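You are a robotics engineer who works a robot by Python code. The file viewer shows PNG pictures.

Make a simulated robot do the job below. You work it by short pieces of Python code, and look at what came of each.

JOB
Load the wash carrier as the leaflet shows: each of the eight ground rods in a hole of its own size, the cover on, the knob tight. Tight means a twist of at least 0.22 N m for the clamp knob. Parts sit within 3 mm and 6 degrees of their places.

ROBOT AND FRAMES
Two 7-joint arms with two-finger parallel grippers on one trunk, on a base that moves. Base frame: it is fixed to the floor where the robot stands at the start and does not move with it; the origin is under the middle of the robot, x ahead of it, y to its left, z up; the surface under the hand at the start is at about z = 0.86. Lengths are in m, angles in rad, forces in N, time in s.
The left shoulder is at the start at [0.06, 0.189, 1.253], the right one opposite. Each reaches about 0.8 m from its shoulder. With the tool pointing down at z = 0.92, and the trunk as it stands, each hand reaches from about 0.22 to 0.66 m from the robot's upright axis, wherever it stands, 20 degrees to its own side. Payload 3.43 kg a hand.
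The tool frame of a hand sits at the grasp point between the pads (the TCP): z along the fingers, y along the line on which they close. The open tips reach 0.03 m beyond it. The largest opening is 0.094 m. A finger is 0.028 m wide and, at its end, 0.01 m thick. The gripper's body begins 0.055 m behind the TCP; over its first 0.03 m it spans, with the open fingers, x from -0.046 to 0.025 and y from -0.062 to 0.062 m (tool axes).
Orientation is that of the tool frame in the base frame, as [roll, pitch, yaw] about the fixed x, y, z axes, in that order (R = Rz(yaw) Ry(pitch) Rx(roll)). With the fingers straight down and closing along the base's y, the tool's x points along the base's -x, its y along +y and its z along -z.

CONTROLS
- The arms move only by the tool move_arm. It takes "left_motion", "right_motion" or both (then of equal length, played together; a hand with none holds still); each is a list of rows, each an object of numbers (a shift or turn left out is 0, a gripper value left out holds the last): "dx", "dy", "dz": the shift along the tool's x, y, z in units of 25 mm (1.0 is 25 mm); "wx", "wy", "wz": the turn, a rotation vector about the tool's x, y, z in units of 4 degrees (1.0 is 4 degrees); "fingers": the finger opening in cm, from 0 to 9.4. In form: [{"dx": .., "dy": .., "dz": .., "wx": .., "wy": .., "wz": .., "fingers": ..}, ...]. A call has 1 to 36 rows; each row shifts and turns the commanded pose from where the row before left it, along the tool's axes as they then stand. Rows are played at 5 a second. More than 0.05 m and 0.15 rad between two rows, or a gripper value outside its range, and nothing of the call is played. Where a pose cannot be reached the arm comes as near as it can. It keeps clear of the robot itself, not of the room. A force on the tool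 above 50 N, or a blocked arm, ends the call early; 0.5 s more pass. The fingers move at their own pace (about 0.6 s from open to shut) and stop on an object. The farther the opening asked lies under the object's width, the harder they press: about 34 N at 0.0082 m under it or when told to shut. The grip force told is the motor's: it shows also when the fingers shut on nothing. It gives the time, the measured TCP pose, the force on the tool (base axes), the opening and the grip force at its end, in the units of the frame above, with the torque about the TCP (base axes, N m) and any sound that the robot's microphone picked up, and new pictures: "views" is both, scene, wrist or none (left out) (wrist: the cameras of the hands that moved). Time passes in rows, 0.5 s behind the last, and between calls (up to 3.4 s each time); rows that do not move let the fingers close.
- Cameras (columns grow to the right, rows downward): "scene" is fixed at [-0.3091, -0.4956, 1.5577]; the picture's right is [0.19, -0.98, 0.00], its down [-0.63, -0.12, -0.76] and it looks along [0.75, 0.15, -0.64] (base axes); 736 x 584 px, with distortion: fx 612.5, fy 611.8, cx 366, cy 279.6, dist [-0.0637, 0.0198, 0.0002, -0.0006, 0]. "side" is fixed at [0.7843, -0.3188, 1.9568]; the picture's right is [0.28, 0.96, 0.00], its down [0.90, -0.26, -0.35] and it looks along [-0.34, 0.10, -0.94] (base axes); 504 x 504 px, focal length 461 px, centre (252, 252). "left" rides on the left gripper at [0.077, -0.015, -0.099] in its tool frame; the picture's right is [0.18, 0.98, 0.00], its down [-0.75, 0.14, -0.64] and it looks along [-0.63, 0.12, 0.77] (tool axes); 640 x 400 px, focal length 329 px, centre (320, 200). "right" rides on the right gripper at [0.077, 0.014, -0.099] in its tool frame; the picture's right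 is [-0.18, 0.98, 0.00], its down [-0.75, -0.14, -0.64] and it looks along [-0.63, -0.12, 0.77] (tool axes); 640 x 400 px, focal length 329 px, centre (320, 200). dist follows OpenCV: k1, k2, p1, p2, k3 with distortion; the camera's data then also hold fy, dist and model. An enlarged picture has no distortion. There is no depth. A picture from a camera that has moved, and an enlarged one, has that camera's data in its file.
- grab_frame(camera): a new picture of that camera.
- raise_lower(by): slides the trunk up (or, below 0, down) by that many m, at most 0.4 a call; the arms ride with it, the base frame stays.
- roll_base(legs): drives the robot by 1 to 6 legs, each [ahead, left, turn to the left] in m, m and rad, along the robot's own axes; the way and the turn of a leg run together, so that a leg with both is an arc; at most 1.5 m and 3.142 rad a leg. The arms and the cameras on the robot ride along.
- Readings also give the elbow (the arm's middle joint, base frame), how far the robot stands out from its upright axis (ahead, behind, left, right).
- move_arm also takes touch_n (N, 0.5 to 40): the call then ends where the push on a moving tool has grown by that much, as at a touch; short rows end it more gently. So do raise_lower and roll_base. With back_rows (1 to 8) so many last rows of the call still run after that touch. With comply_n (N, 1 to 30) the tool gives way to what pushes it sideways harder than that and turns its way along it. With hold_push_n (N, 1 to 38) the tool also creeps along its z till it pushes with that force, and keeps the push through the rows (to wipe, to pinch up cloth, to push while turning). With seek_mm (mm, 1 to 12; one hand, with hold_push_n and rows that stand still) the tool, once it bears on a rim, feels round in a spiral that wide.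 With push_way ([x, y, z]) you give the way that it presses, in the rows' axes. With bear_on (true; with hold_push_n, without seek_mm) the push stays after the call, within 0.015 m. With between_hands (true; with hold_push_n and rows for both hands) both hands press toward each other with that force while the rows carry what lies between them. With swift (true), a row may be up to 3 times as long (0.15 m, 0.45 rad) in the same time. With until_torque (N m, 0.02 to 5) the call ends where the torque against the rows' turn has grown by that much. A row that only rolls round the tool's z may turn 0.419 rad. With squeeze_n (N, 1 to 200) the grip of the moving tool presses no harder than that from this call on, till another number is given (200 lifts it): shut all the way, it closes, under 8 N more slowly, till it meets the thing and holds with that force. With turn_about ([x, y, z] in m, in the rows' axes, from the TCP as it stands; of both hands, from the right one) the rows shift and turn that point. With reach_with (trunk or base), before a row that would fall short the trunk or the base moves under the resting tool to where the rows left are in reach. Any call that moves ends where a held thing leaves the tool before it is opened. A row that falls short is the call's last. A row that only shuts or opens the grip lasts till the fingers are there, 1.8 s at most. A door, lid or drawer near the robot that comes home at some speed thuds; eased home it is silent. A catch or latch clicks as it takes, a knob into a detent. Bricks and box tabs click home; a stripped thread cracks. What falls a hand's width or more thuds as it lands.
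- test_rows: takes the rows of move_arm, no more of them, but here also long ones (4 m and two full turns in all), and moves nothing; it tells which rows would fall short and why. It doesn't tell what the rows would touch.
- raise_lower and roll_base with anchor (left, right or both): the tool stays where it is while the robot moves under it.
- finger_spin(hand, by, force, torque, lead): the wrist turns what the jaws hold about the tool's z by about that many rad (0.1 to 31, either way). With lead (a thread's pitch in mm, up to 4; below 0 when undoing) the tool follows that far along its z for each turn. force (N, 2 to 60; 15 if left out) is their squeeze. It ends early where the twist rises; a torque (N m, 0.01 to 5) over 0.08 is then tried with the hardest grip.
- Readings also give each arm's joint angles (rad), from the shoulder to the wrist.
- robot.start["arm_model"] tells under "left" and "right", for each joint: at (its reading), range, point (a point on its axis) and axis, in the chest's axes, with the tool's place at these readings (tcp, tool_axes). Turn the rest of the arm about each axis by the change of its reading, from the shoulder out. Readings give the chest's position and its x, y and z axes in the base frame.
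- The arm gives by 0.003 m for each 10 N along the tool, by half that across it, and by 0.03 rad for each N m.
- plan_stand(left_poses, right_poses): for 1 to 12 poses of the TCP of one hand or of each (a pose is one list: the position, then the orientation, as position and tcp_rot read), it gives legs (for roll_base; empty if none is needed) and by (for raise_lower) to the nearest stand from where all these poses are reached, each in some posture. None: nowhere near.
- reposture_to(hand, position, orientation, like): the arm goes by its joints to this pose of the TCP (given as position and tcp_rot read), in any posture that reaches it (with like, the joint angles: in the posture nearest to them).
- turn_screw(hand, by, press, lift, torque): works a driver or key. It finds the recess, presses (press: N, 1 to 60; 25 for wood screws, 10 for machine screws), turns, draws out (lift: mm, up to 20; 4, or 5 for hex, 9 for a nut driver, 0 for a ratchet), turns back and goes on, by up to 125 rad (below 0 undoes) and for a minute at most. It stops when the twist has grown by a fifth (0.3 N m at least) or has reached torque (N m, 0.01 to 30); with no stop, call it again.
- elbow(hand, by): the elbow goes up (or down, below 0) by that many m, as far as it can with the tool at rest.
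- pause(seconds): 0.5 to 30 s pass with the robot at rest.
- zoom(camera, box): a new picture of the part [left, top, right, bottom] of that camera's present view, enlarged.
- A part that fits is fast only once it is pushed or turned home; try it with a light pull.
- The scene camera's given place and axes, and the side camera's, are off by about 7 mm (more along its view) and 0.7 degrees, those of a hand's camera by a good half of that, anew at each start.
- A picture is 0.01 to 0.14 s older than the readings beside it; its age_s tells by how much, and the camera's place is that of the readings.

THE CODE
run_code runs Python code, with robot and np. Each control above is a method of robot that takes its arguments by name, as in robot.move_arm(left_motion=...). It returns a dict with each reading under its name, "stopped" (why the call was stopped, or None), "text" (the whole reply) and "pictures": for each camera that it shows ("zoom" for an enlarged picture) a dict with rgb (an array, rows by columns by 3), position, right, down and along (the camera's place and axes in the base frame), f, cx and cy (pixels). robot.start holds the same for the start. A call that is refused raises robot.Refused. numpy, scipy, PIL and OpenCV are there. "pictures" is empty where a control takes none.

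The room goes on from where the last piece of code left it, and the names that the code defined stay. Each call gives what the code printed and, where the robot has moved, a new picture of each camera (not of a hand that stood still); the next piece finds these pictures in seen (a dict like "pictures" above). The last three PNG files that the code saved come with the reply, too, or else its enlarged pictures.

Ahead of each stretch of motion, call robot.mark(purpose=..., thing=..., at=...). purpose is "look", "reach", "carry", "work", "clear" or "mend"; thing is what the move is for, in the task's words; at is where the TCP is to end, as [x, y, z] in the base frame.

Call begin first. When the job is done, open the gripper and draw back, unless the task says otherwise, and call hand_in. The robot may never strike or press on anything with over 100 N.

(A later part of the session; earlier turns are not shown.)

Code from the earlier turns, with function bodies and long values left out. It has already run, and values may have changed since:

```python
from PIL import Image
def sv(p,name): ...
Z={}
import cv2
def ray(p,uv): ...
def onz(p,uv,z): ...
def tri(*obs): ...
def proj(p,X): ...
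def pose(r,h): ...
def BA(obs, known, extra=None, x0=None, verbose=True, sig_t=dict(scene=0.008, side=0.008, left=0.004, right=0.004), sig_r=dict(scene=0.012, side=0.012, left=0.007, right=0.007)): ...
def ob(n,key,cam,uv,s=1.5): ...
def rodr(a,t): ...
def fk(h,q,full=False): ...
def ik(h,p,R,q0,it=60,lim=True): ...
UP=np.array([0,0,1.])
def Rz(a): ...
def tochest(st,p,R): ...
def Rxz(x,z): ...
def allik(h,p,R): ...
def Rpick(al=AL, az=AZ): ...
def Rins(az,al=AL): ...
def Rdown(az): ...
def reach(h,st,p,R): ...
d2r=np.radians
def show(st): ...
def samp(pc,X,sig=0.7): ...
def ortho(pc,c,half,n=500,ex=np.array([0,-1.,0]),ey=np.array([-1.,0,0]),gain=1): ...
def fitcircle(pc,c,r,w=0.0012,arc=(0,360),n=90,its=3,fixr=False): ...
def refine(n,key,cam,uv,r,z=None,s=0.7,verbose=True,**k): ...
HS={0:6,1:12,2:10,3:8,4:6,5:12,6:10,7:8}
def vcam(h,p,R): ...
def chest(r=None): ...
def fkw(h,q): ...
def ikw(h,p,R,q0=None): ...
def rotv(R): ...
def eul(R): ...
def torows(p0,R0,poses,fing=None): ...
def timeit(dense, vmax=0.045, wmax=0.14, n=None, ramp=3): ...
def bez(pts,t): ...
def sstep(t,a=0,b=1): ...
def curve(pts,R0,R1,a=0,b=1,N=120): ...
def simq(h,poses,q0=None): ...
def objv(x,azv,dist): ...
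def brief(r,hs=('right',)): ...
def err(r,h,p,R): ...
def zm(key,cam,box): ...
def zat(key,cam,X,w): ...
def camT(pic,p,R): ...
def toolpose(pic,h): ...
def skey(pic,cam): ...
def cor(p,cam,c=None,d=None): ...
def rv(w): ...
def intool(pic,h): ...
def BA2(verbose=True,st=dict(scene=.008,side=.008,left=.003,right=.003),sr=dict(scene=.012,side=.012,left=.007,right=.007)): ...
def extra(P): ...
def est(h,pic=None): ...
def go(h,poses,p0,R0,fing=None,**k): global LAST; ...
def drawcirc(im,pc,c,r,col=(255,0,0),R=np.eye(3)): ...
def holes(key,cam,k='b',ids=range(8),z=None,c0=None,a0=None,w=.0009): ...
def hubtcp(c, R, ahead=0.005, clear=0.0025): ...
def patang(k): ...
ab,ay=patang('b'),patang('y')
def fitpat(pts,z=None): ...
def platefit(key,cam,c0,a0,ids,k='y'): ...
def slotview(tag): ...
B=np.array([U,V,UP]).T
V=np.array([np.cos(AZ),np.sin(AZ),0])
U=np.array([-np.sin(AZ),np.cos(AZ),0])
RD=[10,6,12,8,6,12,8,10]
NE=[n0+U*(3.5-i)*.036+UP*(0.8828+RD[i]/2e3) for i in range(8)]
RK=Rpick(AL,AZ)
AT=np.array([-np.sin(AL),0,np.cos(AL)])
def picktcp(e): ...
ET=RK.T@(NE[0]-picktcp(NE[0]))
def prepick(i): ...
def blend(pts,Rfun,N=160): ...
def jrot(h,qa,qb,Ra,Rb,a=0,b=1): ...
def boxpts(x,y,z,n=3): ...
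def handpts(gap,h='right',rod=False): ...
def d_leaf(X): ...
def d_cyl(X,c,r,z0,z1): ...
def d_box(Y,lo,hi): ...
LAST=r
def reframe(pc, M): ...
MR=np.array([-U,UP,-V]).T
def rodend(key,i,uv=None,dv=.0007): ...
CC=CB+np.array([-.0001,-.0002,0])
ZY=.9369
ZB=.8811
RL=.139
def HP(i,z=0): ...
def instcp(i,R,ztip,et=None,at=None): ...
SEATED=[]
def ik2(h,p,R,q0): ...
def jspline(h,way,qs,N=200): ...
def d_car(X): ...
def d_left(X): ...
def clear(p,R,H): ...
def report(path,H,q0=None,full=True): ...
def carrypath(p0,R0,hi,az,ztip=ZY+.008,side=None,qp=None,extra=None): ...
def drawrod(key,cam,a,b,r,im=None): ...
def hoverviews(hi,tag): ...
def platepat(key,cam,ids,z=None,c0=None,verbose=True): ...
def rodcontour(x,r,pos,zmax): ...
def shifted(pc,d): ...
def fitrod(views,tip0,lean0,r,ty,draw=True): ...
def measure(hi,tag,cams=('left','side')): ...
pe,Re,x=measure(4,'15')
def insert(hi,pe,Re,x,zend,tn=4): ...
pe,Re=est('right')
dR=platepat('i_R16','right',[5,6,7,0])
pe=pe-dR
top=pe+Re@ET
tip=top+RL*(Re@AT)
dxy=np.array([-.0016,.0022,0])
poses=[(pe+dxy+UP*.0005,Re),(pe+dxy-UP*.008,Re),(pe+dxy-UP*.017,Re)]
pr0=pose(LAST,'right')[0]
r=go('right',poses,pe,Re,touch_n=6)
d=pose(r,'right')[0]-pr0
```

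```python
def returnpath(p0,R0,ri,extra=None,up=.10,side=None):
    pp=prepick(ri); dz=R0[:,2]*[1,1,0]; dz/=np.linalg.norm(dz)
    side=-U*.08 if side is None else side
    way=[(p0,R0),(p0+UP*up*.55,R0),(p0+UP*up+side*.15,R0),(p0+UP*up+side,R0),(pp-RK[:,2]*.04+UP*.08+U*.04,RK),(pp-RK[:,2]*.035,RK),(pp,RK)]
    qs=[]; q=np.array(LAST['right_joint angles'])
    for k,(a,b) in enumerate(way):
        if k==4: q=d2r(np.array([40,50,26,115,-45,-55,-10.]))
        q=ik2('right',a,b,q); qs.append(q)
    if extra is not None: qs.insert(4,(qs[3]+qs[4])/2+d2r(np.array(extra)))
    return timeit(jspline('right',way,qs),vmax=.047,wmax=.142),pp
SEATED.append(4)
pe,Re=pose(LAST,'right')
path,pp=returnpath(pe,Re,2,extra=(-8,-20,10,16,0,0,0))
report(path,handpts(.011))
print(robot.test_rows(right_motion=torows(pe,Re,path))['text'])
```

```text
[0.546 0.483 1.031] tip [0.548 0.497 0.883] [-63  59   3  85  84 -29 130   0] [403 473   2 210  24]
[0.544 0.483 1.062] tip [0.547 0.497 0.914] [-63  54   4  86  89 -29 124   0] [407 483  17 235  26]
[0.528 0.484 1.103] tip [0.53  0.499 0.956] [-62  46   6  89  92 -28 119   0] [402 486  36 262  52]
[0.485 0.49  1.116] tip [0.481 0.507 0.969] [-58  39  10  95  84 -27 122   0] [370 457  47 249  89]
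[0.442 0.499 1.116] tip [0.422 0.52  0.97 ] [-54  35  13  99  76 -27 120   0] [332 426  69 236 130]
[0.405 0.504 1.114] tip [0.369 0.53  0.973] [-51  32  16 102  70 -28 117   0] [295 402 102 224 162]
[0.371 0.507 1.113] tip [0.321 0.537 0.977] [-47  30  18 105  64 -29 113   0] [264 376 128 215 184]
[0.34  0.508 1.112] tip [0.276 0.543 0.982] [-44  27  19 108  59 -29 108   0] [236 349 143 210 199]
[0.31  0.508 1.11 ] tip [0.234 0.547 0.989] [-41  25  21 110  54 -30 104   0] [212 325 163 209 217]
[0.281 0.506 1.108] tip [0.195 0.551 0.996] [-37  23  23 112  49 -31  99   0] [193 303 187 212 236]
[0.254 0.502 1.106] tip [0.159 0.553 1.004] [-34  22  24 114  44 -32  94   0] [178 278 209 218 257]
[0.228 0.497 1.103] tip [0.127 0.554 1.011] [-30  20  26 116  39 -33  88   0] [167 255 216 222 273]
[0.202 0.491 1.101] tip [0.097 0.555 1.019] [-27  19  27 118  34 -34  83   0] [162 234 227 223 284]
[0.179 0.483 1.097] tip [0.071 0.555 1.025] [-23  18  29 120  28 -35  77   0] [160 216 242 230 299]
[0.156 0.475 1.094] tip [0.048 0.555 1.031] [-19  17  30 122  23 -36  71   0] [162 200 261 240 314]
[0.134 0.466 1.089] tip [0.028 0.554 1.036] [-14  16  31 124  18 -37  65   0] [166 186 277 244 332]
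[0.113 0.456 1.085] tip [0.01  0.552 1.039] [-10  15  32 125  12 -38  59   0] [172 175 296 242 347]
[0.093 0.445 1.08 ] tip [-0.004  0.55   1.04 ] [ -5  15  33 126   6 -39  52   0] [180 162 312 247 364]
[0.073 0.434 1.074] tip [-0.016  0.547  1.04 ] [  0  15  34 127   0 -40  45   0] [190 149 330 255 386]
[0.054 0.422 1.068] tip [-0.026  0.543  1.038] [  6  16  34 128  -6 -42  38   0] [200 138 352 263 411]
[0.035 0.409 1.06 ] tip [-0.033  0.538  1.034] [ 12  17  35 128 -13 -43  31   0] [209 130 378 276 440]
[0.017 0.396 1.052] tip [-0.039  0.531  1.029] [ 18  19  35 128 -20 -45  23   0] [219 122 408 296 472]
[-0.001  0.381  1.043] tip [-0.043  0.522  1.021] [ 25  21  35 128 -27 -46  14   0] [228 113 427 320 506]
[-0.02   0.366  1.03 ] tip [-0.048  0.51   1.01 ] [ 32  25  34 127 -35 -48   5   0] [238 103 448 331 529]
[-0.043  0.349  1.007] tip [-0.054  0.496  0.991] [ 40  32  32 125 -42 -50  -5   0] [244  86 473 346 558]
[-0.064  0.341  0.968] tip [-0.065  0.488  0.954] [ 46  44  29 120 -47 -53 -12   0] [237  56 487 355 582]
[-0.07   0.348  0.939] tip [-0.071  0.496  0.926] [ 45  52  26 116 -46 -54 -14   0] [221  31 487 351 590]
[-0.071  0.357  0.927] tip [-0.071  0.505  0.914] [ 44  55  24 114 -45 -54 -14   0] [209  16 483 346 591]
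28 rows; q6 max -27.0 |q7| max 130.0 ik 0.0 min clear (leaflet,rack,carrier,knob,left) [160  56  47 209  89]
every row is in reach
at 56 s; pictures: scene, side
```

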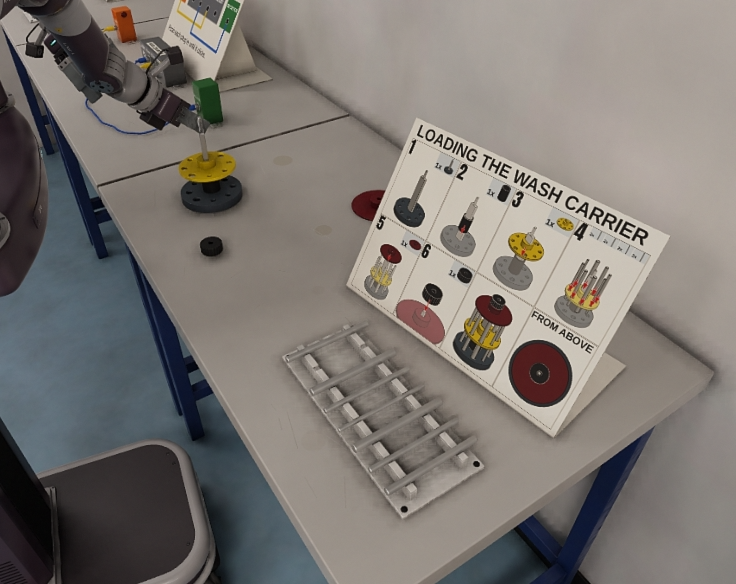

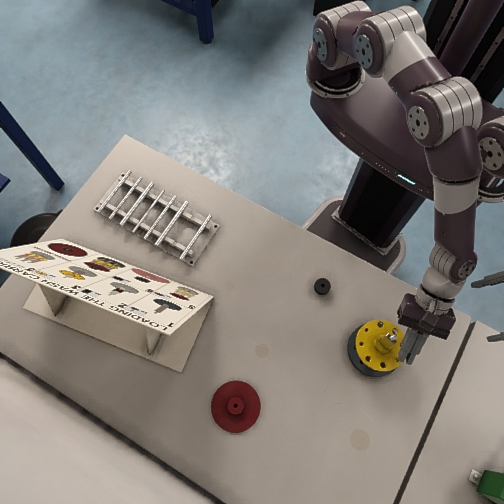

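```python
def release_and_return(hi,path,pe,Re,ri,pp):
    robot.mark(purpose='clear',thing=f'{HS[hi]} mm ground rod',at=path[1][0].tolist())
    r=go('right',[(pe,Re)],pe,Re,[(HS[hi]+5.5)/10]); assert r['stopped'] is None
    robot.mark(purpose='reach',thing=f'{RD[ri]} mm ground rod',at=pp.tolist())
    r=go('right',path,pe,Re,[None]*8+[(RD[ri]+13)/10]*(len(path)-8)); err(r,'right',pp,RK); assert r['stopped'] is None
def seerod(ri,tag):
    k='pk_R'+tag; zm(k,'right',[250,85,400,179]); pc=cor(Z[k],'right'); r=RD[ri]/2e3
    # coarse search of the end's outline, then a circle fit
    q=reframe(pc,MR); c0=MR.T@NE[ri]; a=np.arange(-60,61)*.0001+0; g=np.arange(-110,111)*.0001
    X=c0+np.stack(list(np.meshgrid(g,g,indexing='xy'))+[np.zeros((len(g),len(g)))],-1); I=np.nan_to_num(samp(q,X,1.0)).mean(-1)
    G=np.sqrt(np.hypot(*np.gradient(I))).astype(np.float32); n=int(r/.0001)+5; yy,xx=np.mgrid[-n:n+1,-n:n+1]; rr=np.hypot(xx,yy)*.0001
    T=((rr>r-.0009)&(rr<r+.0001)).astype(np.float32); T/=T.sum(); In=(rr<r-.0012).astype(np.float32); T-=In/In.sum()
    Sx=cv2.filter2D(G,-1,T); m=40; sub=Sx[110-m:111+m,110-m:111+m]; iy,ix=np.unravel_index(sub.argmax(),sub.shape)
    c=c0+[(ix-m)*.0001,(iy-m)*.0001,0]; c2,r2,e2=fitcircle(q,c,r-.00065,w=.0004,its=3,fixr=True); e=MR@c2
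    print('rod end rel plan (u,v,z)',np.round((MR@c-NE[ri])@B*1e3,2),np.round((e-NE[ri])@B*1e3,2),round(e2,2))
    im=Z[k]['rgb'].copy(); drawcirc(im,q,c2,r); Image.fromarray(im).save('a.png')
    pe,Re=est('right'); print('hand rel plan',np.round((pe-prepick(ri))@B*1e3,2),np.round(np.degrees(rotv(Re@RK.T)),2),'reading',np.round((pose(LAST,'right')[0]-prepick(ri))@B*1e3,2))
    return pe,Re,e
release_and_return(4,path,pe,Re,2,pp)
pe,Re,e=seerod(2,'18')
zat('c_L18','left',CC+UP*.955,330); sv(Z['c_L18'],'b.png'); zat('c_sd18','side',CC+UP*.95,84); sv(Z['c_sd18'],'c.png')
platepat('c_sd18','side',[0,1,2,3,5,6,7]); holes('c_L18','left',ids=[1,3]);
```

```text
t 56.8 stopped: None
right p [0.726, 0.0275, 1.014] rot [3.131, -0.787, -0.622] F [-0.4, -0.8, -0.6] T [0.02, 0.01, 0.01] gap 0.0115 grip 0.0 q [-64.  52.  22.  71.  89. -29. 125.]
  | right joints allow a turn about the tool's z of: [1.571, -5.236]
t 62.8 stopped: None
right p [0.1905, -0.3047, 0.9308] rot [-3.133, 0.78, 2.329] F [-0.2, -0.1, 0.1] T [0.02, 0.02, -0.02] gap 0.0244 grip 0.0 q [ 44.  38.  51.  98. -48. -50.  -9.]
  | right joints allow a turn about the tool's z of: [3.316, -3.142]
right pos err mm [-4.6  2.6  3.9] rot err deg [-0.02  0.47 -0.46]
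rod end rel plan (u,v,z) [ 0.9  0.  -0.4] [ 0.94  0.   -0.31] 0.09
hand rel plan [-0.35 -5.46  4.04] [-0.08  0.33 -0.21] reading [-1.59 -5.05  3.94]
c_sd18 plate offset [0.22 0.3 ] {0: [0.1, -0.7], 3: [-0.8, -0.1], 5: [-0.1, 0.3], 6: [0.3, 0.1]}
c_L18 1 [-0.   -0.54] r 8.24 e 0.07
c_L18 3 [-0.06 -0.54] r 6.29 e 0.09
at 63 s; pictures: scene, right, side, a.png, b.png, c.png
```

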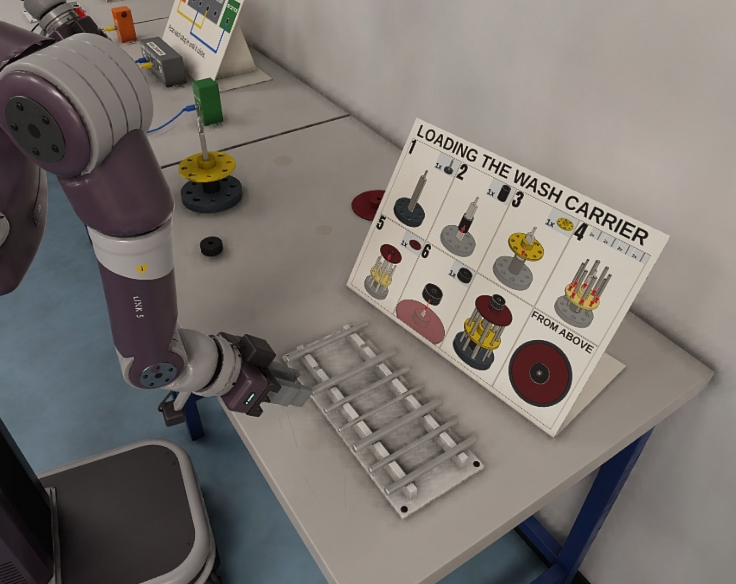

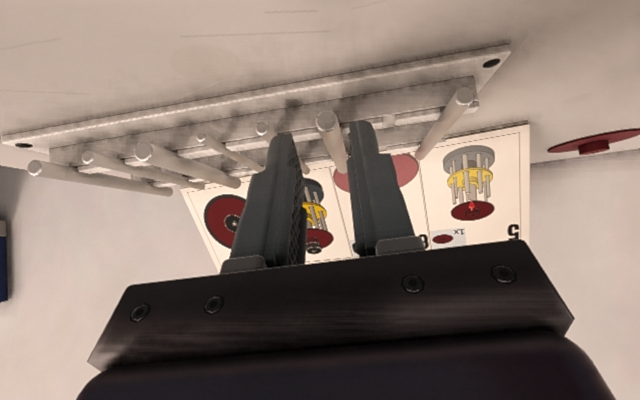

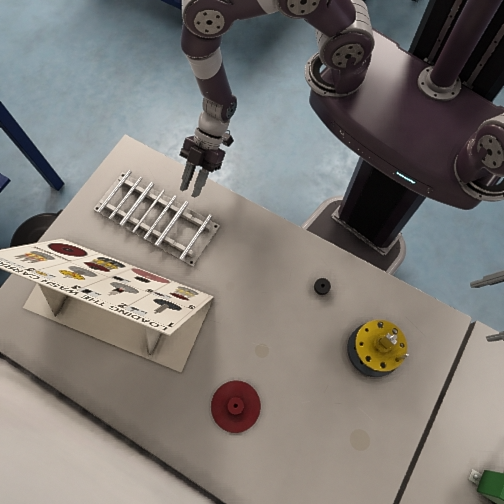

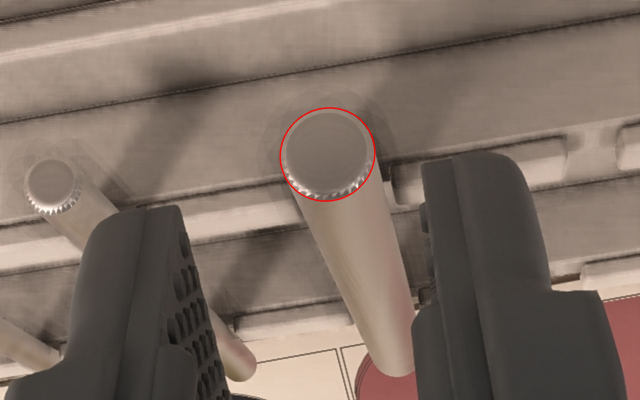

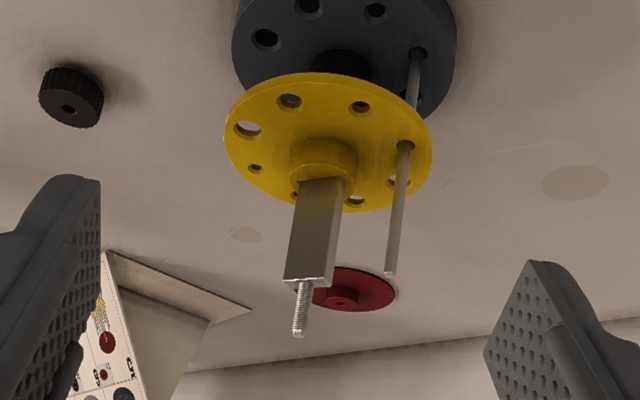

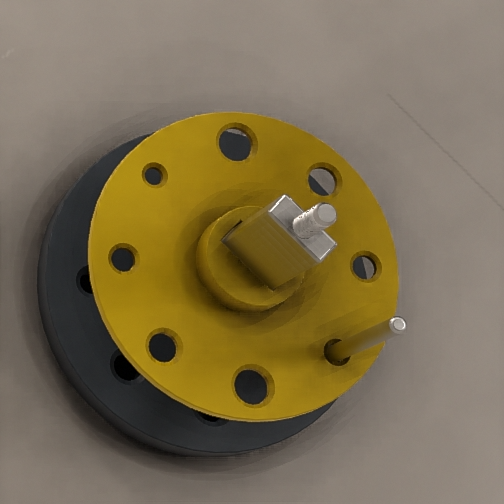

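```python
print('rod top',tri((cor(Z['c_sd18'],'side'),(399,323)),(cor(Z['c_L18'],'left'),(391,272))),HP(4))
def findring(pc,X,r,m=22):
    st=.00015; n=int(r/st)+4; N=n+m+2; g=np.arange(-N,N+1)*st
    XX=X+np.stack(list(np.meshgrid(g,g,indexing='xy'))+[np.zeros((len(g),len(g)))],-1); I=samp(pc,XX,.7)
    if not np.isfinite(I[m:-m,m:-m]).all(): return None
    I=np.nan_to_num(I).mean(-1); gy,gx=np.gradient(I); G=np.hypot(gx,gy)+1e-6; yy,xx=np.mgrid[-n:n+1,-n:n+1]; rr=np.hypot(xx,yy)
    ring=np.exp(-.5*((rr-r/st)/1.2)**2); a2=2*np.arctan2(yy,xx); g2=2*np.arctan2(gy,gx); A=np.minimum(G,np.percentile(G,80))
    Sx=cv2.filter2D((A*np.cos(g2)).astype(np.float32),-1,(ring*np.cos(a2)).astype(np.float32))+cv2.filter2D((A*np.sin(g2)).astype(np.float32),-1,(ring*np.sin(a2)).astype(np.float32))
    sub=Sx[N-m:N+m+1,N-m:N+m+1]; iy,ix=np.unravel_index(sub.argmax(),sub.shape); c=X+[(ix-m)*st,(iy-m)*st,0]
    try: c,r2,e=fitcircle(pc,c,r,w=.0005,its=2)
    except Exception: return None
    return c if abs(r2-r)<.00018 and e<.11 else None
YH={i:HP(i,ZY) for i in range(8)}
def sideplate(key,ids):
    pc=cor(Z[key],'side'); pts={}
    for i in ids:
        c=findring(pc,HP(i,ZY),HS[i]/2e3+.0018)
        if c is not None: pts[i]=c
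    if len(pts)<2: print('side: too few holes',list(pts)); return
    c,a,s,e=fitpat(pts); print('side: plate centre off',np.round((c-CC[:2])*1e3,2),'turn',np.round(np.degrees(a-ab),2),'scale',round(s,4),'res',round(e*1e3,2),list(pts))
    if e<.0003 and abs(s-1)<.01:
        for i in range(8): YH[i]=np.array([c[0]+.044*np.cos(a-i*np.pi/4),c[1]+.044*np.sin(a-i*np.pi/4),ZY])
def camoff(key,cam,ids,base=()):
    pc=cor(Z[key],cam); pts={}
    for i in ids:
        c=findring(pc,YH[i],HS[i]/2e3+.0018)
        if c is not None: pts[i]=c-YH[i]
    bp={}
    for i in base:
        c=findring(pc,HP(i,ZB),HS[i]/2e3+.0023)
        if c is not None: bp[i]=c-HP(i,ZB)
    print(key,'plate',{i:np.round(x[:2]*1e3,1).tolist() for i,x in pts.items()},'base',{i:np.round(x[:2]*1e3,1).tolist() for i,x in bp.items()})
    allp=list(pts.values()) or list(bp.values())
    return np.median(np.array(allp),0) if allp else np.zeros(3)
sideplate('c_sd18',[0,1,2,3,5,6,7]); camoff('c_L18','left',[0,1,2,3],[1,3])
pk=picktcp(e); app=timeit(curve([pe,pk],Re,RK),vmax=.014,ramp=2)
path,pT,RT=carrypath(pk,RK,5,40,side=-U*.08+V*.02,extra=(-5,-15,8,12,0,0,0))
report(path,handpts(.012,rod=True))
print('seat',clear(instcp(5,RT,ZB-.014),RT,handpts(.0175)))
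print(robot.test_rows(right_motion=torows(pe,Re,app+path+[(instcp(5,RT,ZB-.014),RT)]))['text'])
```

```text
rod top (array([0.7393, 0.0205, 1.0074]), array([0.0004, 0.0004])) [0.7394 0.0194 0.    ]
side: plate centre off [0.   0.08] turn 0.75 scale 0.9994 res 0.03 [0, 1, 2, 3, 5, 6, 7]
c_L18 plate {1: [0.1, -0.5], 2: [-0.0, -0.7], 3: [-0.0, -0.8]} base {1: [0.1, -0.5]}
[-0.07   0.383  0.917] tip [-0.069  0.53   0.904] [ 39  58  22 111 -42 -53 -11   0] [ 77  -4 474 337 590]
[-0.064  0.387  0.948] tip [-0.061  0.534  0.935] [ 38  51  24 114 -43 -52 -10   0] [ 88  22 472 338 582]
[-0.044  0.399  0.986] tip [-0.026  0.546  0.976] [ 35  42  27 117 -45 -50 -11   0] [ 94  60 458 334 562]
[-0.023  0.411  1.008] tip [0.013 0.555 1.   ] [ 32  38  27 118 -47 -50 -13   0] [ 92  81 443 327 543]
[-0.003  0.422  1.023] tip [0.049 0.561 1.015] [ 29  35  28 119 -50 -49 -16   0] [ 90  95 413 319 526]
[0.016 0.432 1.034] tip [0.085 0.563 1.027] [ 26  33  28 119 -52 -49 -19   0] [ 89 105 382 305 511]
[0.034 0.441 1.043] tip [0.119 0.563 1.036] [ 24  32  27 119 -55 -49 -22   0] [ 89 115 353 286 498]
[0.053 0.45  1.051] tip [0.151 0.56  1.043] [ 21  31  27 118 -57 -49 -25   0] [ 97 126 324 268 486]
[0.071 0.457 1.058] tip [0.181 0.555 1.048] [ 19  30  27 118 -60 -49 -29   0] [114 138 297 251 458]
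[0.089 0.464 1.065] tip [0.21  0.548 1.052] [ 16  30  26 117 -62 -48 -32   0] [135 145 272 235 430]
[0.106 0.47  1.071] tip [0.236 0.54  1.055] [ 14  30  26 116 -65 -48 -35   0] [151 152 249 221 403]
[0.124 0.475 1.077] tip [0.26  0.53  1.056] [ 12  30  25 115 -67 -48 -39   0] [148 160 227 209 378]
[0.141 0.48  1.082] tip [0.282 0.52  1.056] [  9  30  24 114 -70 -48 -42   0] [148 170 208 199 354]
[0.158 0.484 1.087] tip [0.301 0.509 1.055] [  7  30  24 113 -72 -48 -46   0] [150 180 191 190 332]
[0.175 0.488 1.091] tip [0.318 0.499 1.053] [  5  30  23 112 -75 -48 -49   0] [156 190 176 182 312]
[0.192 0.492 1.095] tip [0.333 0.488 1.051] [  3  31  22 111 -77 -49 -53   0] [164 202 162 176 295]
[0.208 0.495 1.099] tip [0.346 0.479 1.047] [  1  31  21 109 -80 -49 -56   0] [170 212 151 170 279]
[0.224 0.499 1.102] tip [0.356 0.471 1.042] [ -1  32  20 108 -82 -49 -60   0] [161 222 141 164 267]
[0.239 0.502 1.106] tip [0.365 0.464 1.037] [ -3  33  19 107 -85 -49 -63   0] [150 233 131 159 257]
[0.255 0.506 1.109] tip [0.373 0.459 1.032] [ -5  34  17 105 -87 -49 -67   0] [141 245 123 153 249]
[0.27  0.509 1.111] tip [0.379 0.456 1.026] [ -7  35  16 103 -90 -49 -71   0] [136 259 115 148 244]
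[0.285 0.512 1.114] tip [0.384 0.455 1.02 ] [ -9  36  15 101 -92 -49 -74   0] [138 268 107 144 241]
[0.3   0.516 1.116] tip [0.389 0.456 1.014] [-11  37  14 100 -95 -49 -78   0] [146 277  99 139 239]
[0.315 0.519 1.118] tip [0.394 0.459 1.008] [-13  39  12  98 -97 -49 -81   0] [160 288  91 136 239]
[0.33  0.522 1.12 ] tip [0.399 0.463 1.002] [ -15   40   11   96 -100  -49  -85    0] [179 300  83 134 240]
[0.346 0.525 1.121] tip [0.404 0.47  0.997] [ -17   42    9   93 -103  -48  -88    0] [184 314  75 134 242]
[0.362 0.528 1.123] tip [0.411 0.478 0.992] [ -19   43    8   91 -105  -48  -92    0] [193 326  67 136 243]
[0.379 0.531 1.124] tip [0.418 0.487 0.988] [ -21   45    6   89 -108  -48  -95    0] [199 340  59 140 244]
[0.397 0.533 1.125] tip [0.429 0.498 0.984] [ -23   47    4   87 -110  -48  -98    0] [207 356  52 148 240]
[0.418 0.534 1.125] tip [0.442 0.509 0.981] [ -26   49    2   84 -112  -48 -102    0] [216 376  46 160 224]
[0.443 0.534 1.125] tip [0.461 0.52  0.979] [ -29   51    1   82 -115  -47 -105    0] [224 400  42 176 203]
[0.48  0.53  1.121] tip [0.494 0.527 0.973] [ -33   54   -2   79 -116  -45 -107    0] [245 429  34 200 170]
[0.506 0.523 1.106] tip [0.52  0.524 0.958] [ -36   58   -3   77 -115  -43 -108    0] [256 440  21 212 144]
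[0.514 0.521 1.093] tip [0.527 0.522 0.945] [ -37   60   -3   77 -114  -42 -110    0] [256 436   8 213 136]
34 rows; q6 max -42.0 |q7| max 110.0 ik 0.0 min clear (leaflet,rack,carrier,knob,left) [ 89  81  34 134 170]
seat [229 381   6 180 147]
Traceback (most recent call last):
  File "code52", line 41, in <module>
    print(robot.test_rows(right_motion=torows(pe,Re,app+path+[(instcp(5,RT,ZB-.014),RT)]))['text'])
          ~~~~~~~~~~~~~~~^^^^^^^^^^^^^^^^^^^^^^^^^^^^^^^^^^^^^^^^^^^^^^^^^^^^^^^^^^^^^^^^^
Refused: the rows must be a list of 1 to 36 entries
at 63 s; pictures: none, as the robot has not moved
```

```python
t=robot.test_rows(right_motion=torows(pe,Re,[app[-1]]+path[1::2]+[(pT,RT),(instcp(5,RT,ZB-.014),RT)]))['text']; print(t); assert 'every row' in t
robot.mark(purpose='reach',thing='12 mm ground rod',at=pk.tolist())
r=go('right',app+[app[-1]],pe,Re,[2.2]*len(app)+[0]); err(r,'right',pk,RK); assert .009<r['right_finger_gap']<.0125
robot.mark(purpose='carry',thing='12 mm ground rod',at=pT.tolist())
r=go('right',path[:2],pk,RK); err(r,'right',*path[1])
pe,Re=est('right'); a=pe+Re@ET; b=a+RL*(Re@AT)
zat('g_sc19','scene',(a+b)/2,140); zat('g_sd19','side',(a+b)/2,84)
Image.fromarray(drawrod('g_sc19','scene',a,b,.006)).save('a.png'); Image.fromarray(drawrod('g_sd19','side',a,b,.006)).save('b.png')
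```

```text
every row is in reach
t 64.6 stopped: None
right p [0.2137, -0.3254, 0.9025] rot [3.137, 0.78, 2.324] F [0.9, 0.3, 0.6] T [-0.03, 0.04, 0.0] gap 0.011 grip 33.8 q [ 39.  45.  50.  91. -45. -49.  -6.]
  | right joints allow a turn about the tool's z of: [3.142, -3.142]
right pos err mm [ 0.8 -0.8  0.7] rot err deg [ 0.35  0.08 -0.21]
t 65.4 stopped: None
right p [0.2197, -0.3244, 0.9464] rot [-3.132, 0.782, 2.363] F [-0.5, 0.2, -1.8] T [0.03, 0.1, -0.01] gap 0.011 grip 34.0 q [ 38.  36.  49.  98. -47. -47.  -4.]
  | right joints allow a turn about the tool's z of: [3.142, -3.316]
right pos err mm [-0.7 -0.3 -1.4] rot err deg [0.36 0.17 0.23]
at 65 s; pictures: scene, right, side, a.png, b.png
```

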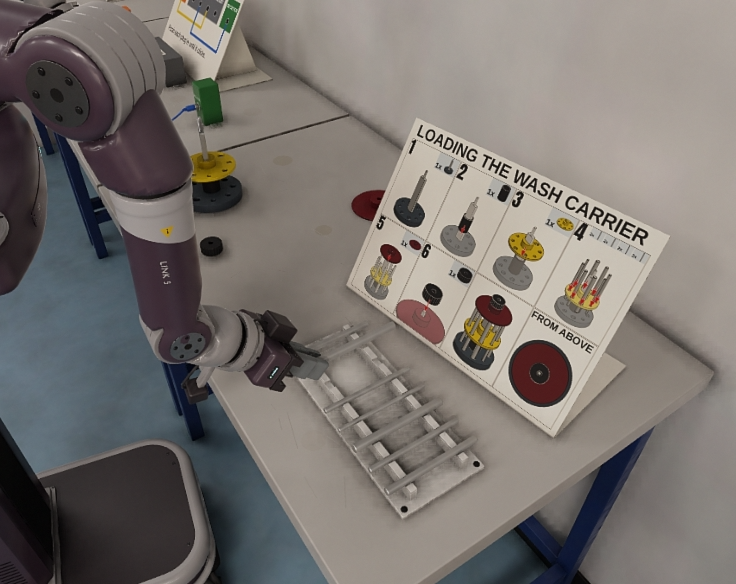

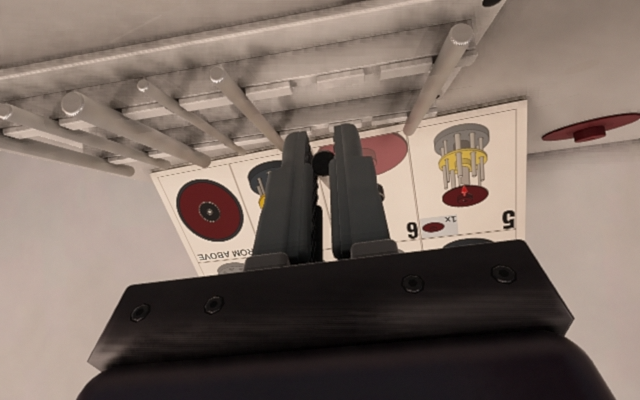

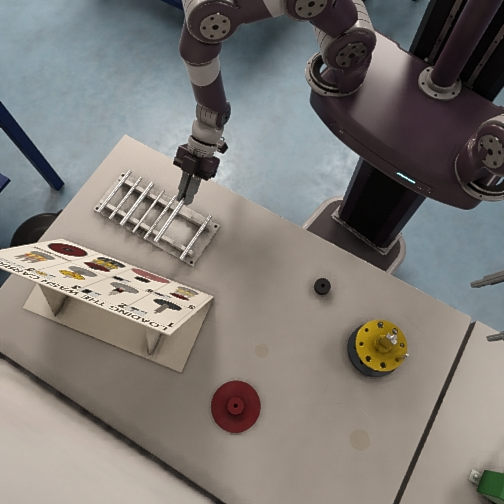

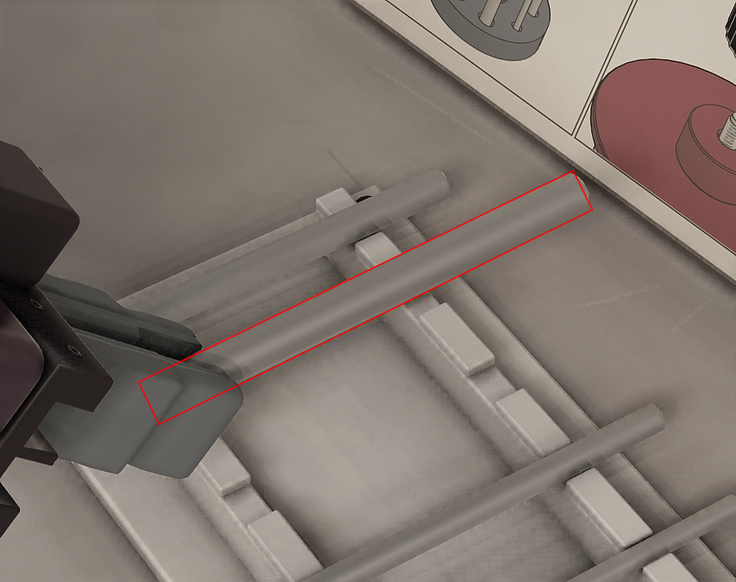

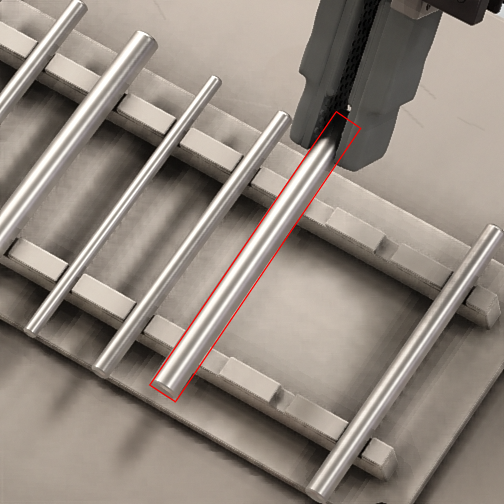

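```python
r=go('right',path[2:],*path[1]); err(r,'right',pT,RT)
def measure(hi,tag,cams=('left','side')):
    free=[i for i in range(8) if i!=hi and i not in SEATED]
    zat('h_side'+tag,'side',(HP(hi)+CC)/2+UP*.96,84); sideplate('h_side'+tag,free)
    pe,Re=est('right'); zm('h_R'+tag,'right',[190,90,490,278]); pe=pe-camoff('h_R'+tag,'right',free)
    tip=pe+Re@(ET+RL*AT); ax=-(Re@AT)
    print('by hand pose: tip',np.round((tip-HP(hi,ZY))*1e3,2),'lean deg',np.round(np.degrees(ax[:2]),2))
    views=[]
    for cam in cams:
        w,zm_=dict(left=(260,.085),side=(84,.07),scene=(123,.1))[cam]; k='h_'+cam+tag
        if cam=='side': d=0
        else: zat(k,cam,(HP(hi)+CC)/2+UP*.945,w); d=camoff(k,cam,free,[i for i in (1,3) if i not in SEATED] if cam=='left' else ())
        views.append((shifted(cor(Z[k],cam),d),zm_))
    x=fitrod(views,tip,ax[:2]/ax[2],HS[hi]/2e3,Re[:,1])
    print('by outline:   tip',np.round((x[:3]-HP(hi,ZY))*1e3,2),'lean deg',np.round(np.degrees(x[3:]),2),'| plate hole',np.round((YH[hi]-HP(hi,ZY))[:2]*1e3,2))
    return pe,Re,x
pe,Re,x=measure(5,'20',('left','side','scene'))
sv(Z['h_left20'],'b.png'); sv(Z['h_side20'],'c.png')
```

```text
t 72.3 stopped: None
right p [0.7328, -0.0232, 1.0929] rot [-3.14, -0.785, 0.694] F [-0.6, -0.5, -2.7] T [-0.03, -0.02, -0.05] gap 0.011 grip 33.4 q [ -37.   45.   31.   53. -119.  -44. -102.]
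  | right joints allow a turn about the tool's z of: [4.887, -1.396]
right pos err mm [ 1.3 -0.5  0.4] rot err deg [ 0.03  0.06 -0.17]
side: plate centre off [1.72 0.58] turn -1.47 scale 0.993 res 0.0 [2, 6]
h_R20 plate {2: [-3.1, -2.6]} base {}
by hand pose: tip [5.19 1.   8.79] lean deg [0.24 0.08]
h_left20 plate {0: [-1.0, -1.7], 1: [-2.1, -1.6], 2: [-3.2, -1.0], 3: [-3.4, 0.3], 7: [0.0, -0.4]} base {}
h_scene20 plate {0: [-1.1, -2.1], 1: [-2.4, -2.2], 2: [-3.3, -1.3], 3: [-3.4, -0.0], 6: [-0.2, 0.2], 7: [-0.2, -1.1]} base {}
by outline:   tip [4.17 0.86 8.47] lean deg [0.37 0.12] | plate hole [ 1.34 -0.49]
at 72 s; pictures: scene, right, side, a.png, b.png, c.png
```

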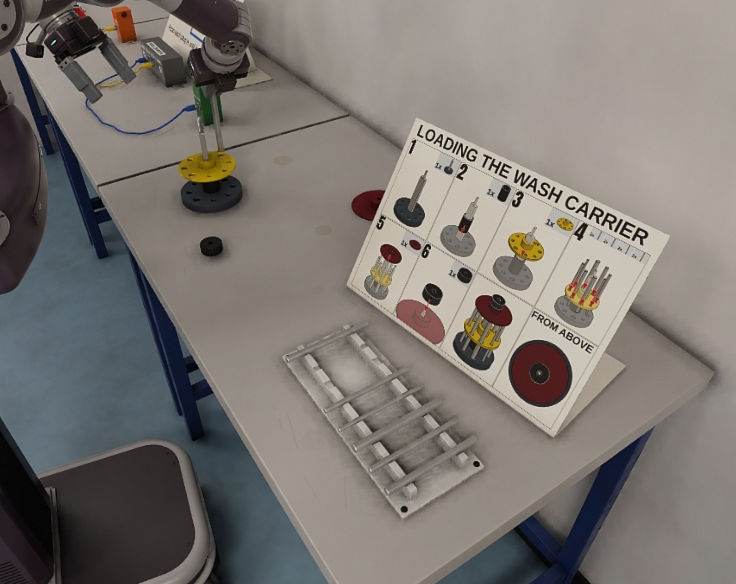

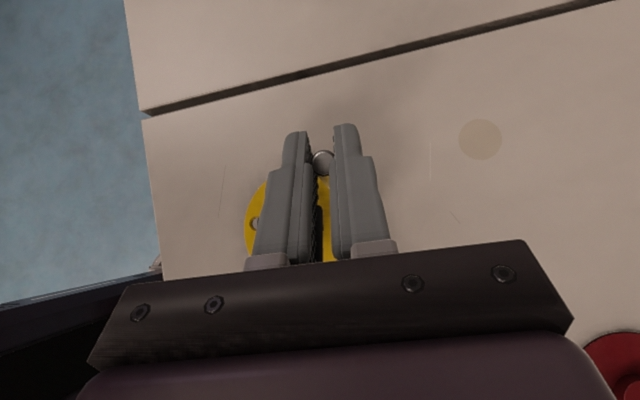

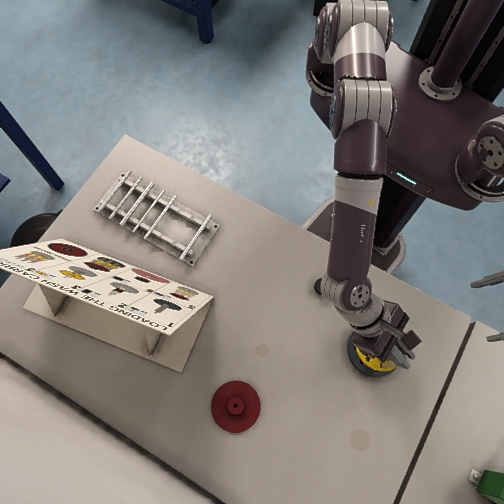

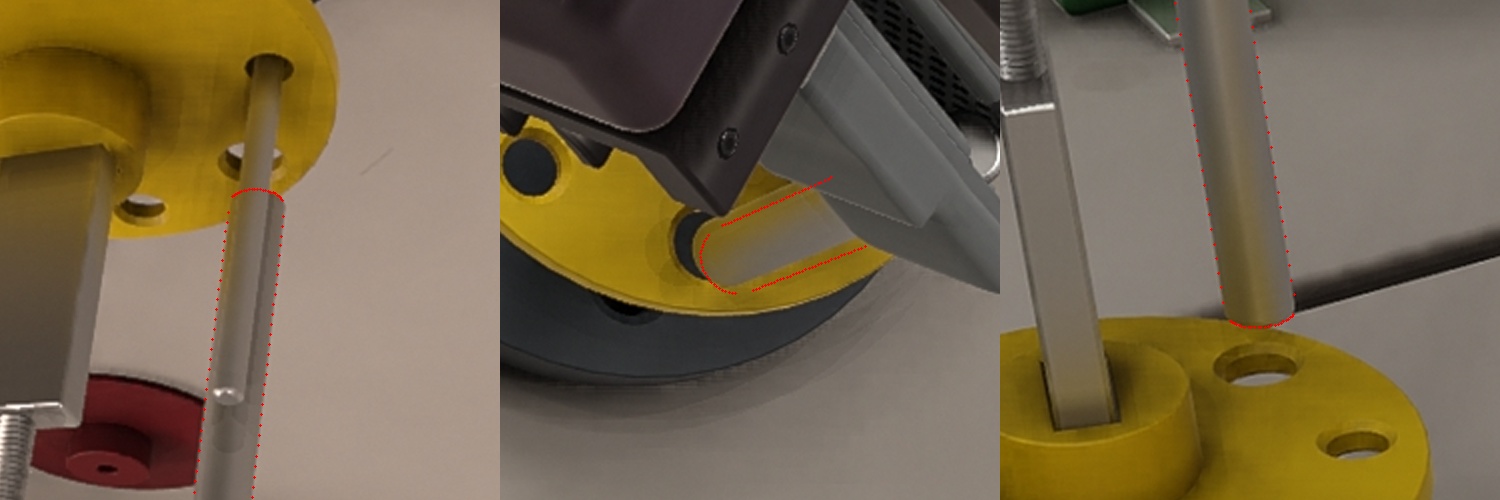

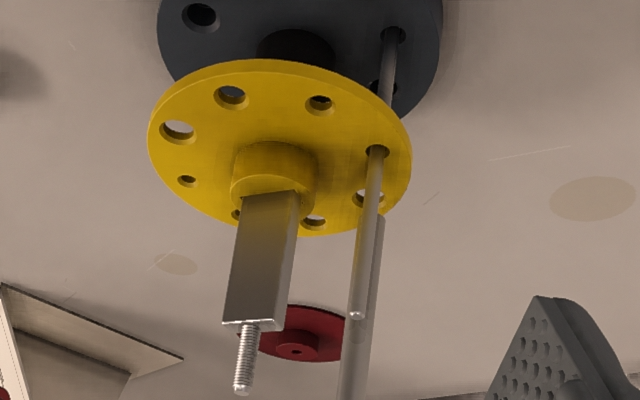

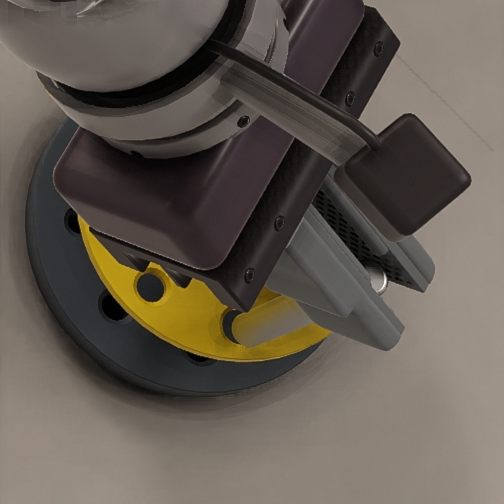

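```python
sideplate('c_sd18',[0,1,2,3,5,6,7])
def measure(hi,tag,cams=('left','side','scene')):
    free=[i for i in range(8) if i!=hi and i not in SEATED]
    pe,Re=est('right'); zm('h_R'+tag,'right',[190,90,490,278]); d=camoff('h_R'+tag,'right',free)
    if np.linalg.norm(d)<.003: pe=pe-d
    tip=pe+Re@(ET+RL*AT); ax=-(Re@AT)
    print('by hand pose: tip',np.round((tip-HP(hi,ZY))*1e3,2),'lean deg',np.round(np.degrees(ax[:2]),2))
    views=[]
    for cam in cams:
        w,zm_=dict(left=(260,.085),side=(84,.05),scene=(123,.1))[cam]; k='h_'+cam+tag
        zat(k,cam,(HP(hi)+CC)/2+UP*(.945 if cam=='left' else .96),w)
        d=0 if cam=='side' else camoff(k,cam,free,[i for i in (1,3) if i not in SEATED] if cam=='left' else ())
        views.append((shifted(cor(Z[k],cam),d),zm_))
    x=fitrod(views,tip,ax[:2]/ax[2],HS[hi]/2e3,Re[:,1])
    print('by outline:   tip',np.round((x[:3]-HP(hi,ZY))*1e3,2),'lean deg',np.round(np.degrees(x[3:]),2),'| plate hole',np.round((YH[hi]-HP(hi,ZY))[:2]*1e3,2))
    return pe,Re,x
pe,Re,x=measure(5,'20')
```

```text
side: plate centre off [0.   0.08] turn 0.75 scale 0.9994 res 0.03 [0, 1, 2, 3, 5, 6, 7]
h_R20 plate {1: [-3.1, -0.7], 2: [0.2, -1.4]} base {}
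by hand pose: tip [ 3.55 -0.55  8.79] lean deg [0.24 0.08]
h_left20 plate {0: [0.0, 0.3], 1: [0.1, 0.5], 2: [0.1, 0.3], 3: [-0.0, 0.2], 7: [0.1, 0.5]} base {}
h_scene20 plate {0: [0.1, 0.0], 1: [0.0, 0.1], 2: [0.1, 0.0], 3: [0.3, 0.0], 6: [0.1, 0.0], 7: [0.1, 0.1]} base {}
by outline:   tip [ 2.44 -0.15  8.57] lean deg [ 0.13 -0.13] | plate hole [0.18 0.63]
at 72 s; pictures: a.png
```

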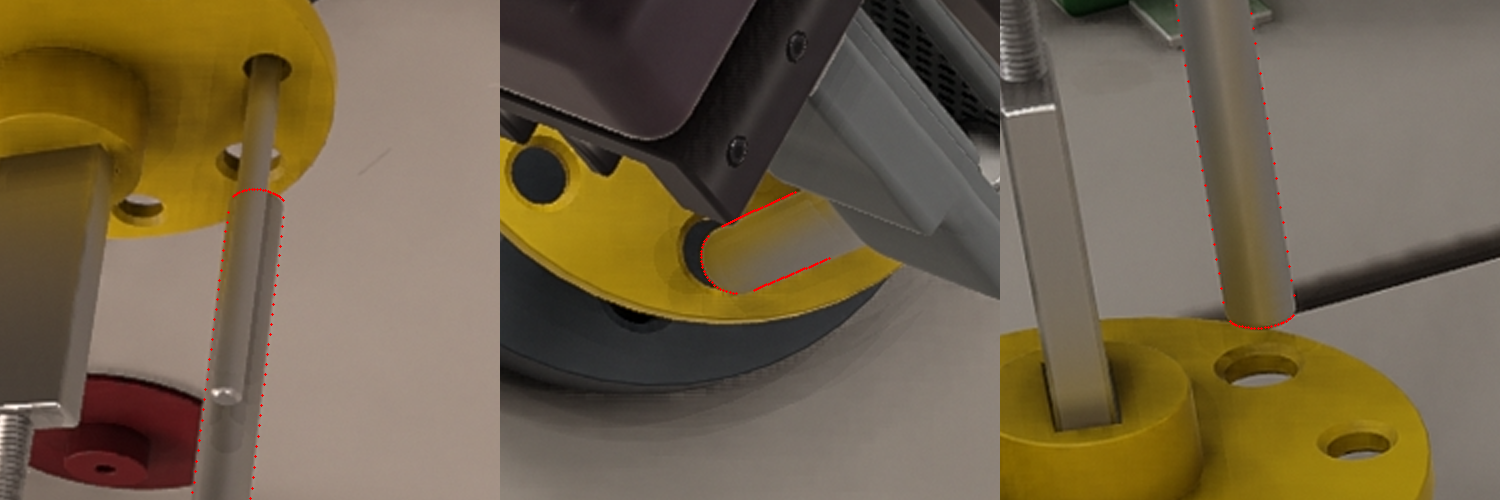

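```python
def insert2(hi,pe,Re,x,ff=np.zeros(3)):
    ax=np.array([x[3],x[4],1.]); ax/=np.linalg.norm(ax); R1=rv(np.cross(ax,UP))@Re
    tt=Re.T@(x[:3]-pe); z0=x[2]; mid=(YH[hi]-HP(hi,ZY))*.6
    pr0,Rr0=pose(LAST,'right')
    def where(r):
        p1,Rr1=pose(r,'right'); Rn=Rr1@Rr0.T@Re; return pe+(p1-pr0)+Rn@tt,Rr1@Rr0.T@ax
    poses=[(HP(hi,max(z0-.005,min(z0-.001,ZY+.003)))+mid-R1@tt,R1),(HP(hi,ZY-.02)+mid*.5+ff*.5-R1@tt,R1),(HP(hi,ZB+.007)+ff-R1@tt,R1)]
    robot.mark(purpose='carry',thing=f'{HS[hi]} mm ground rod',at=(HP(hi,ZB-.013)-R1@tt).tolist())
    r=go('right',poses,pe,Re,touch_n=5); tip,a=where(r)
    print('tip rel base hole',np.round((tip-HP(hi,ZB))*1e3,1),'lean',np.round(np.degrees(a[:2]),2))
    if r['stopped']: return False
    p1=tip-R1@tt; c=HP(hi,tip[2])-(tip+a*.06-UP*.06); c[2]=0      # put the rod's middle over the hole
    print('trim',np.round(c*1e3,1))
    poses=[(p1+c-UP*.004,R1),(p1+c+UP*(ZB-.0165-tip[2]),R1)]
    r=go('right',poses,p1,R1,touch_n=7); tip,a=where(r)
    print('tip rel base hole',np.round((tip-HP(hi,ZB))*1e3,1),'lean',np.round(np.degrees(a[:2]),2))
    return tip[2]<ZB-.0105
ok=insert2(5,pe,Re,x); print(ok)
zat('i_L21','left',CC+UP*.945,330); sv(Z['i_L21'],'a.png')
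```

```text
t 75.6 stopped: None
right p [0.7322, -0.0227, 1.0353] rot [-3.138, -0.785, 0.692] F [-1.1, -0.6, -2.0] T [-0.03, -0.01, -0.02] gap 0.011 grip 34.0 q [ -37.   51.   33.   49. -114.  -41. -109.]
  | right joints allow a turn about the tool's z of: [5.061, -1.222]
tip rel base hole [1.7 0.5 6.8] lean [ 0.18 -0.19]
trim [-1.9 -0.3  0. ]
t 77.0 stopped: None
right p [0.7297, -0.0231, 1.0154] rot [3.138, -0.792, 0.699] F [2.2, 0.8, 5.4] T [0.1, -0.2, 0.01] gap 0.011 grip 33.6 q [ -37.   53.   34.   47. -111.  -41. -112.]
  | right joints allow a turn about the tool's z of: [5.061, -1.396]
tip rel base hole [  0.5   0.2 -13. ] lean [-0.31 -0.22]
True
at 77 s; pictures: scene, right, side, a.png
```

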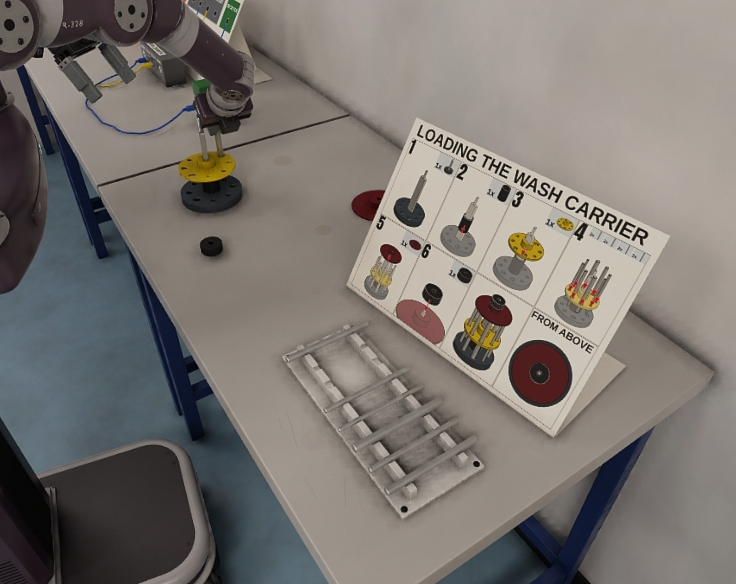

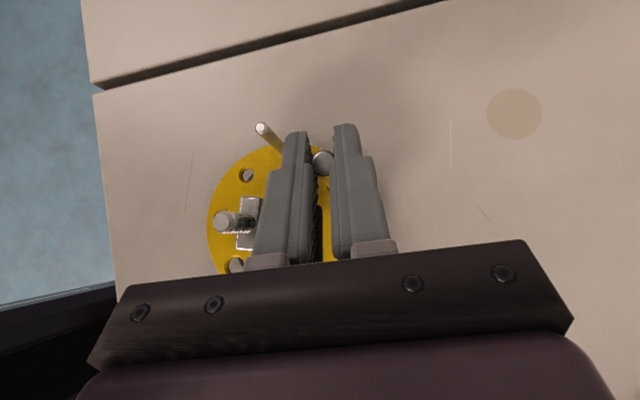

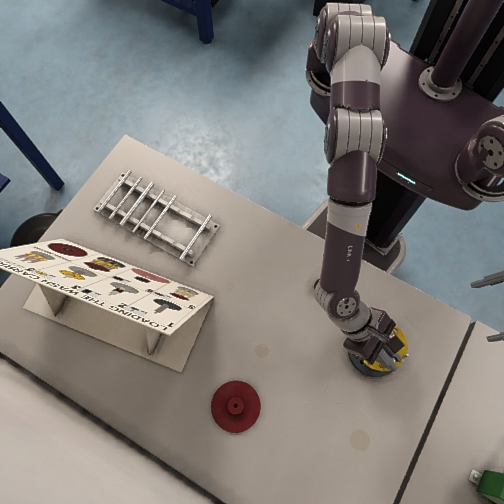

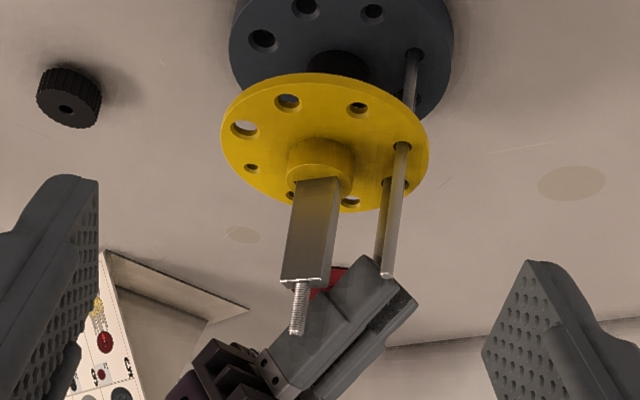

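```python
def release(hi):
    p,R=pose(LAST,'right')
    robot.mark(purpose='clear',thing=f'{HS[hi]} mm ground rod',at=p.tolist())
    r=go('right',[(p,R)],p,R,[(HS[hi]+5.5)/10]); assert r['stopped'] is None
    if hi not in SEATED: SEATED.append(hi)
def goback(hi,ri,tag,**k):
    p,R=pose(LAST,'right'); path,pp=returnpath(p,R,ri,**k); H=handpts(HS[hi]/1e3+.0055)
    report(path,H,full=False); cl=np.array([clear(a,b,H) for a,b in path]); print('first rows',cl[:4,2],'last',cl[-3:,1])
    assert cl[3:-2].min()>20 and cl[:3,2].min()>=0
    if len(path)>36: raise Exception('too long')
    t=robot.test_rows(right_motion=torows(p,R,path))['text']; print(t); assert 'every row' in t
    robot.mark(purpose='reach',thing=f'{RD[ri]} mm ground rod',at=pp.tolist())
    r=go('right',path,p,R,[None]*8+[(RD[ri]+13)/10]*(len(path)-8)); err(r,'right',pp,RK); assert r['stopped'] is None
    out=seerod(ri,tag)
    zat('c_L'+tag,'left',CC+UP*.955,330); sv(Z['c_L'+tag],'b.png'); zat('c_sd'+tag,'side',CC+UP*.95,84); sv(Z['c_sd'+tag],'c.png')
    sideplate('c_sd'+tag,[i for i in range(8) if i not in SEATED])
    return out
release(5)
pe,Re,e=goback(5,3,'22',up=.085,extra=(-5,-15,8,12,0,0,0))
```

```text
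t 78.3 stopped: None
right p [0.7299, -0.0226, 1.0171] rot [3.14, -0.792, 0.695] F [-0.2, 0.4, -0.1] T [0.0, 0.01, -0.01] gap 0.0178 grip 0.0 q [ -37.   53.   34.   47. -112.  -41. -112.]
  | right joints allow a turn about the tool's z of: [5.061, -1.396]
36 rows; q6 max -40.0 |q7| max 119.0 ik 0.0 min clear (leaflet,rack,carrier,knob,left) [145  54  60 191 194]
first rows [ 3 16 33 60] last [54 30 15]
every row is in reach
t 86.5 stopped: None
right p [0.1671, -0.3367, 0.924] rot [-3.132, 0.78, 2.341] F [0.2, -0.2, 0.3] T [-0.01, -0.01, -0.03] gap 0.0207 grip 0.1 q [ 48.  44.  45.  94. -56. -46.  -4.]
  | right joints allow a turn about the tool's z of: [3.142, -3.316]
right pos err mm [-1.9 -4.6 -0.9] rot err deg [-0.05  0.5   0.19]
rod end rel plan (u,v,z) [ 1.4  0.  -0.8] [ 1.22  0.   -0.64] 0.11
hand rel plan [-2.97  1.78 -1.04] [-0.15  0.49  0.22] reading [-4.61  2.01 -0.86]
side: plate centre off [-0.19  0.42] turn -0.25 scale 0.9994 res 0.03 [0, 1, 2, 3, 6, 7]
at 87 s; pictures: scene, right, side, a.png, b.png, c.png
```

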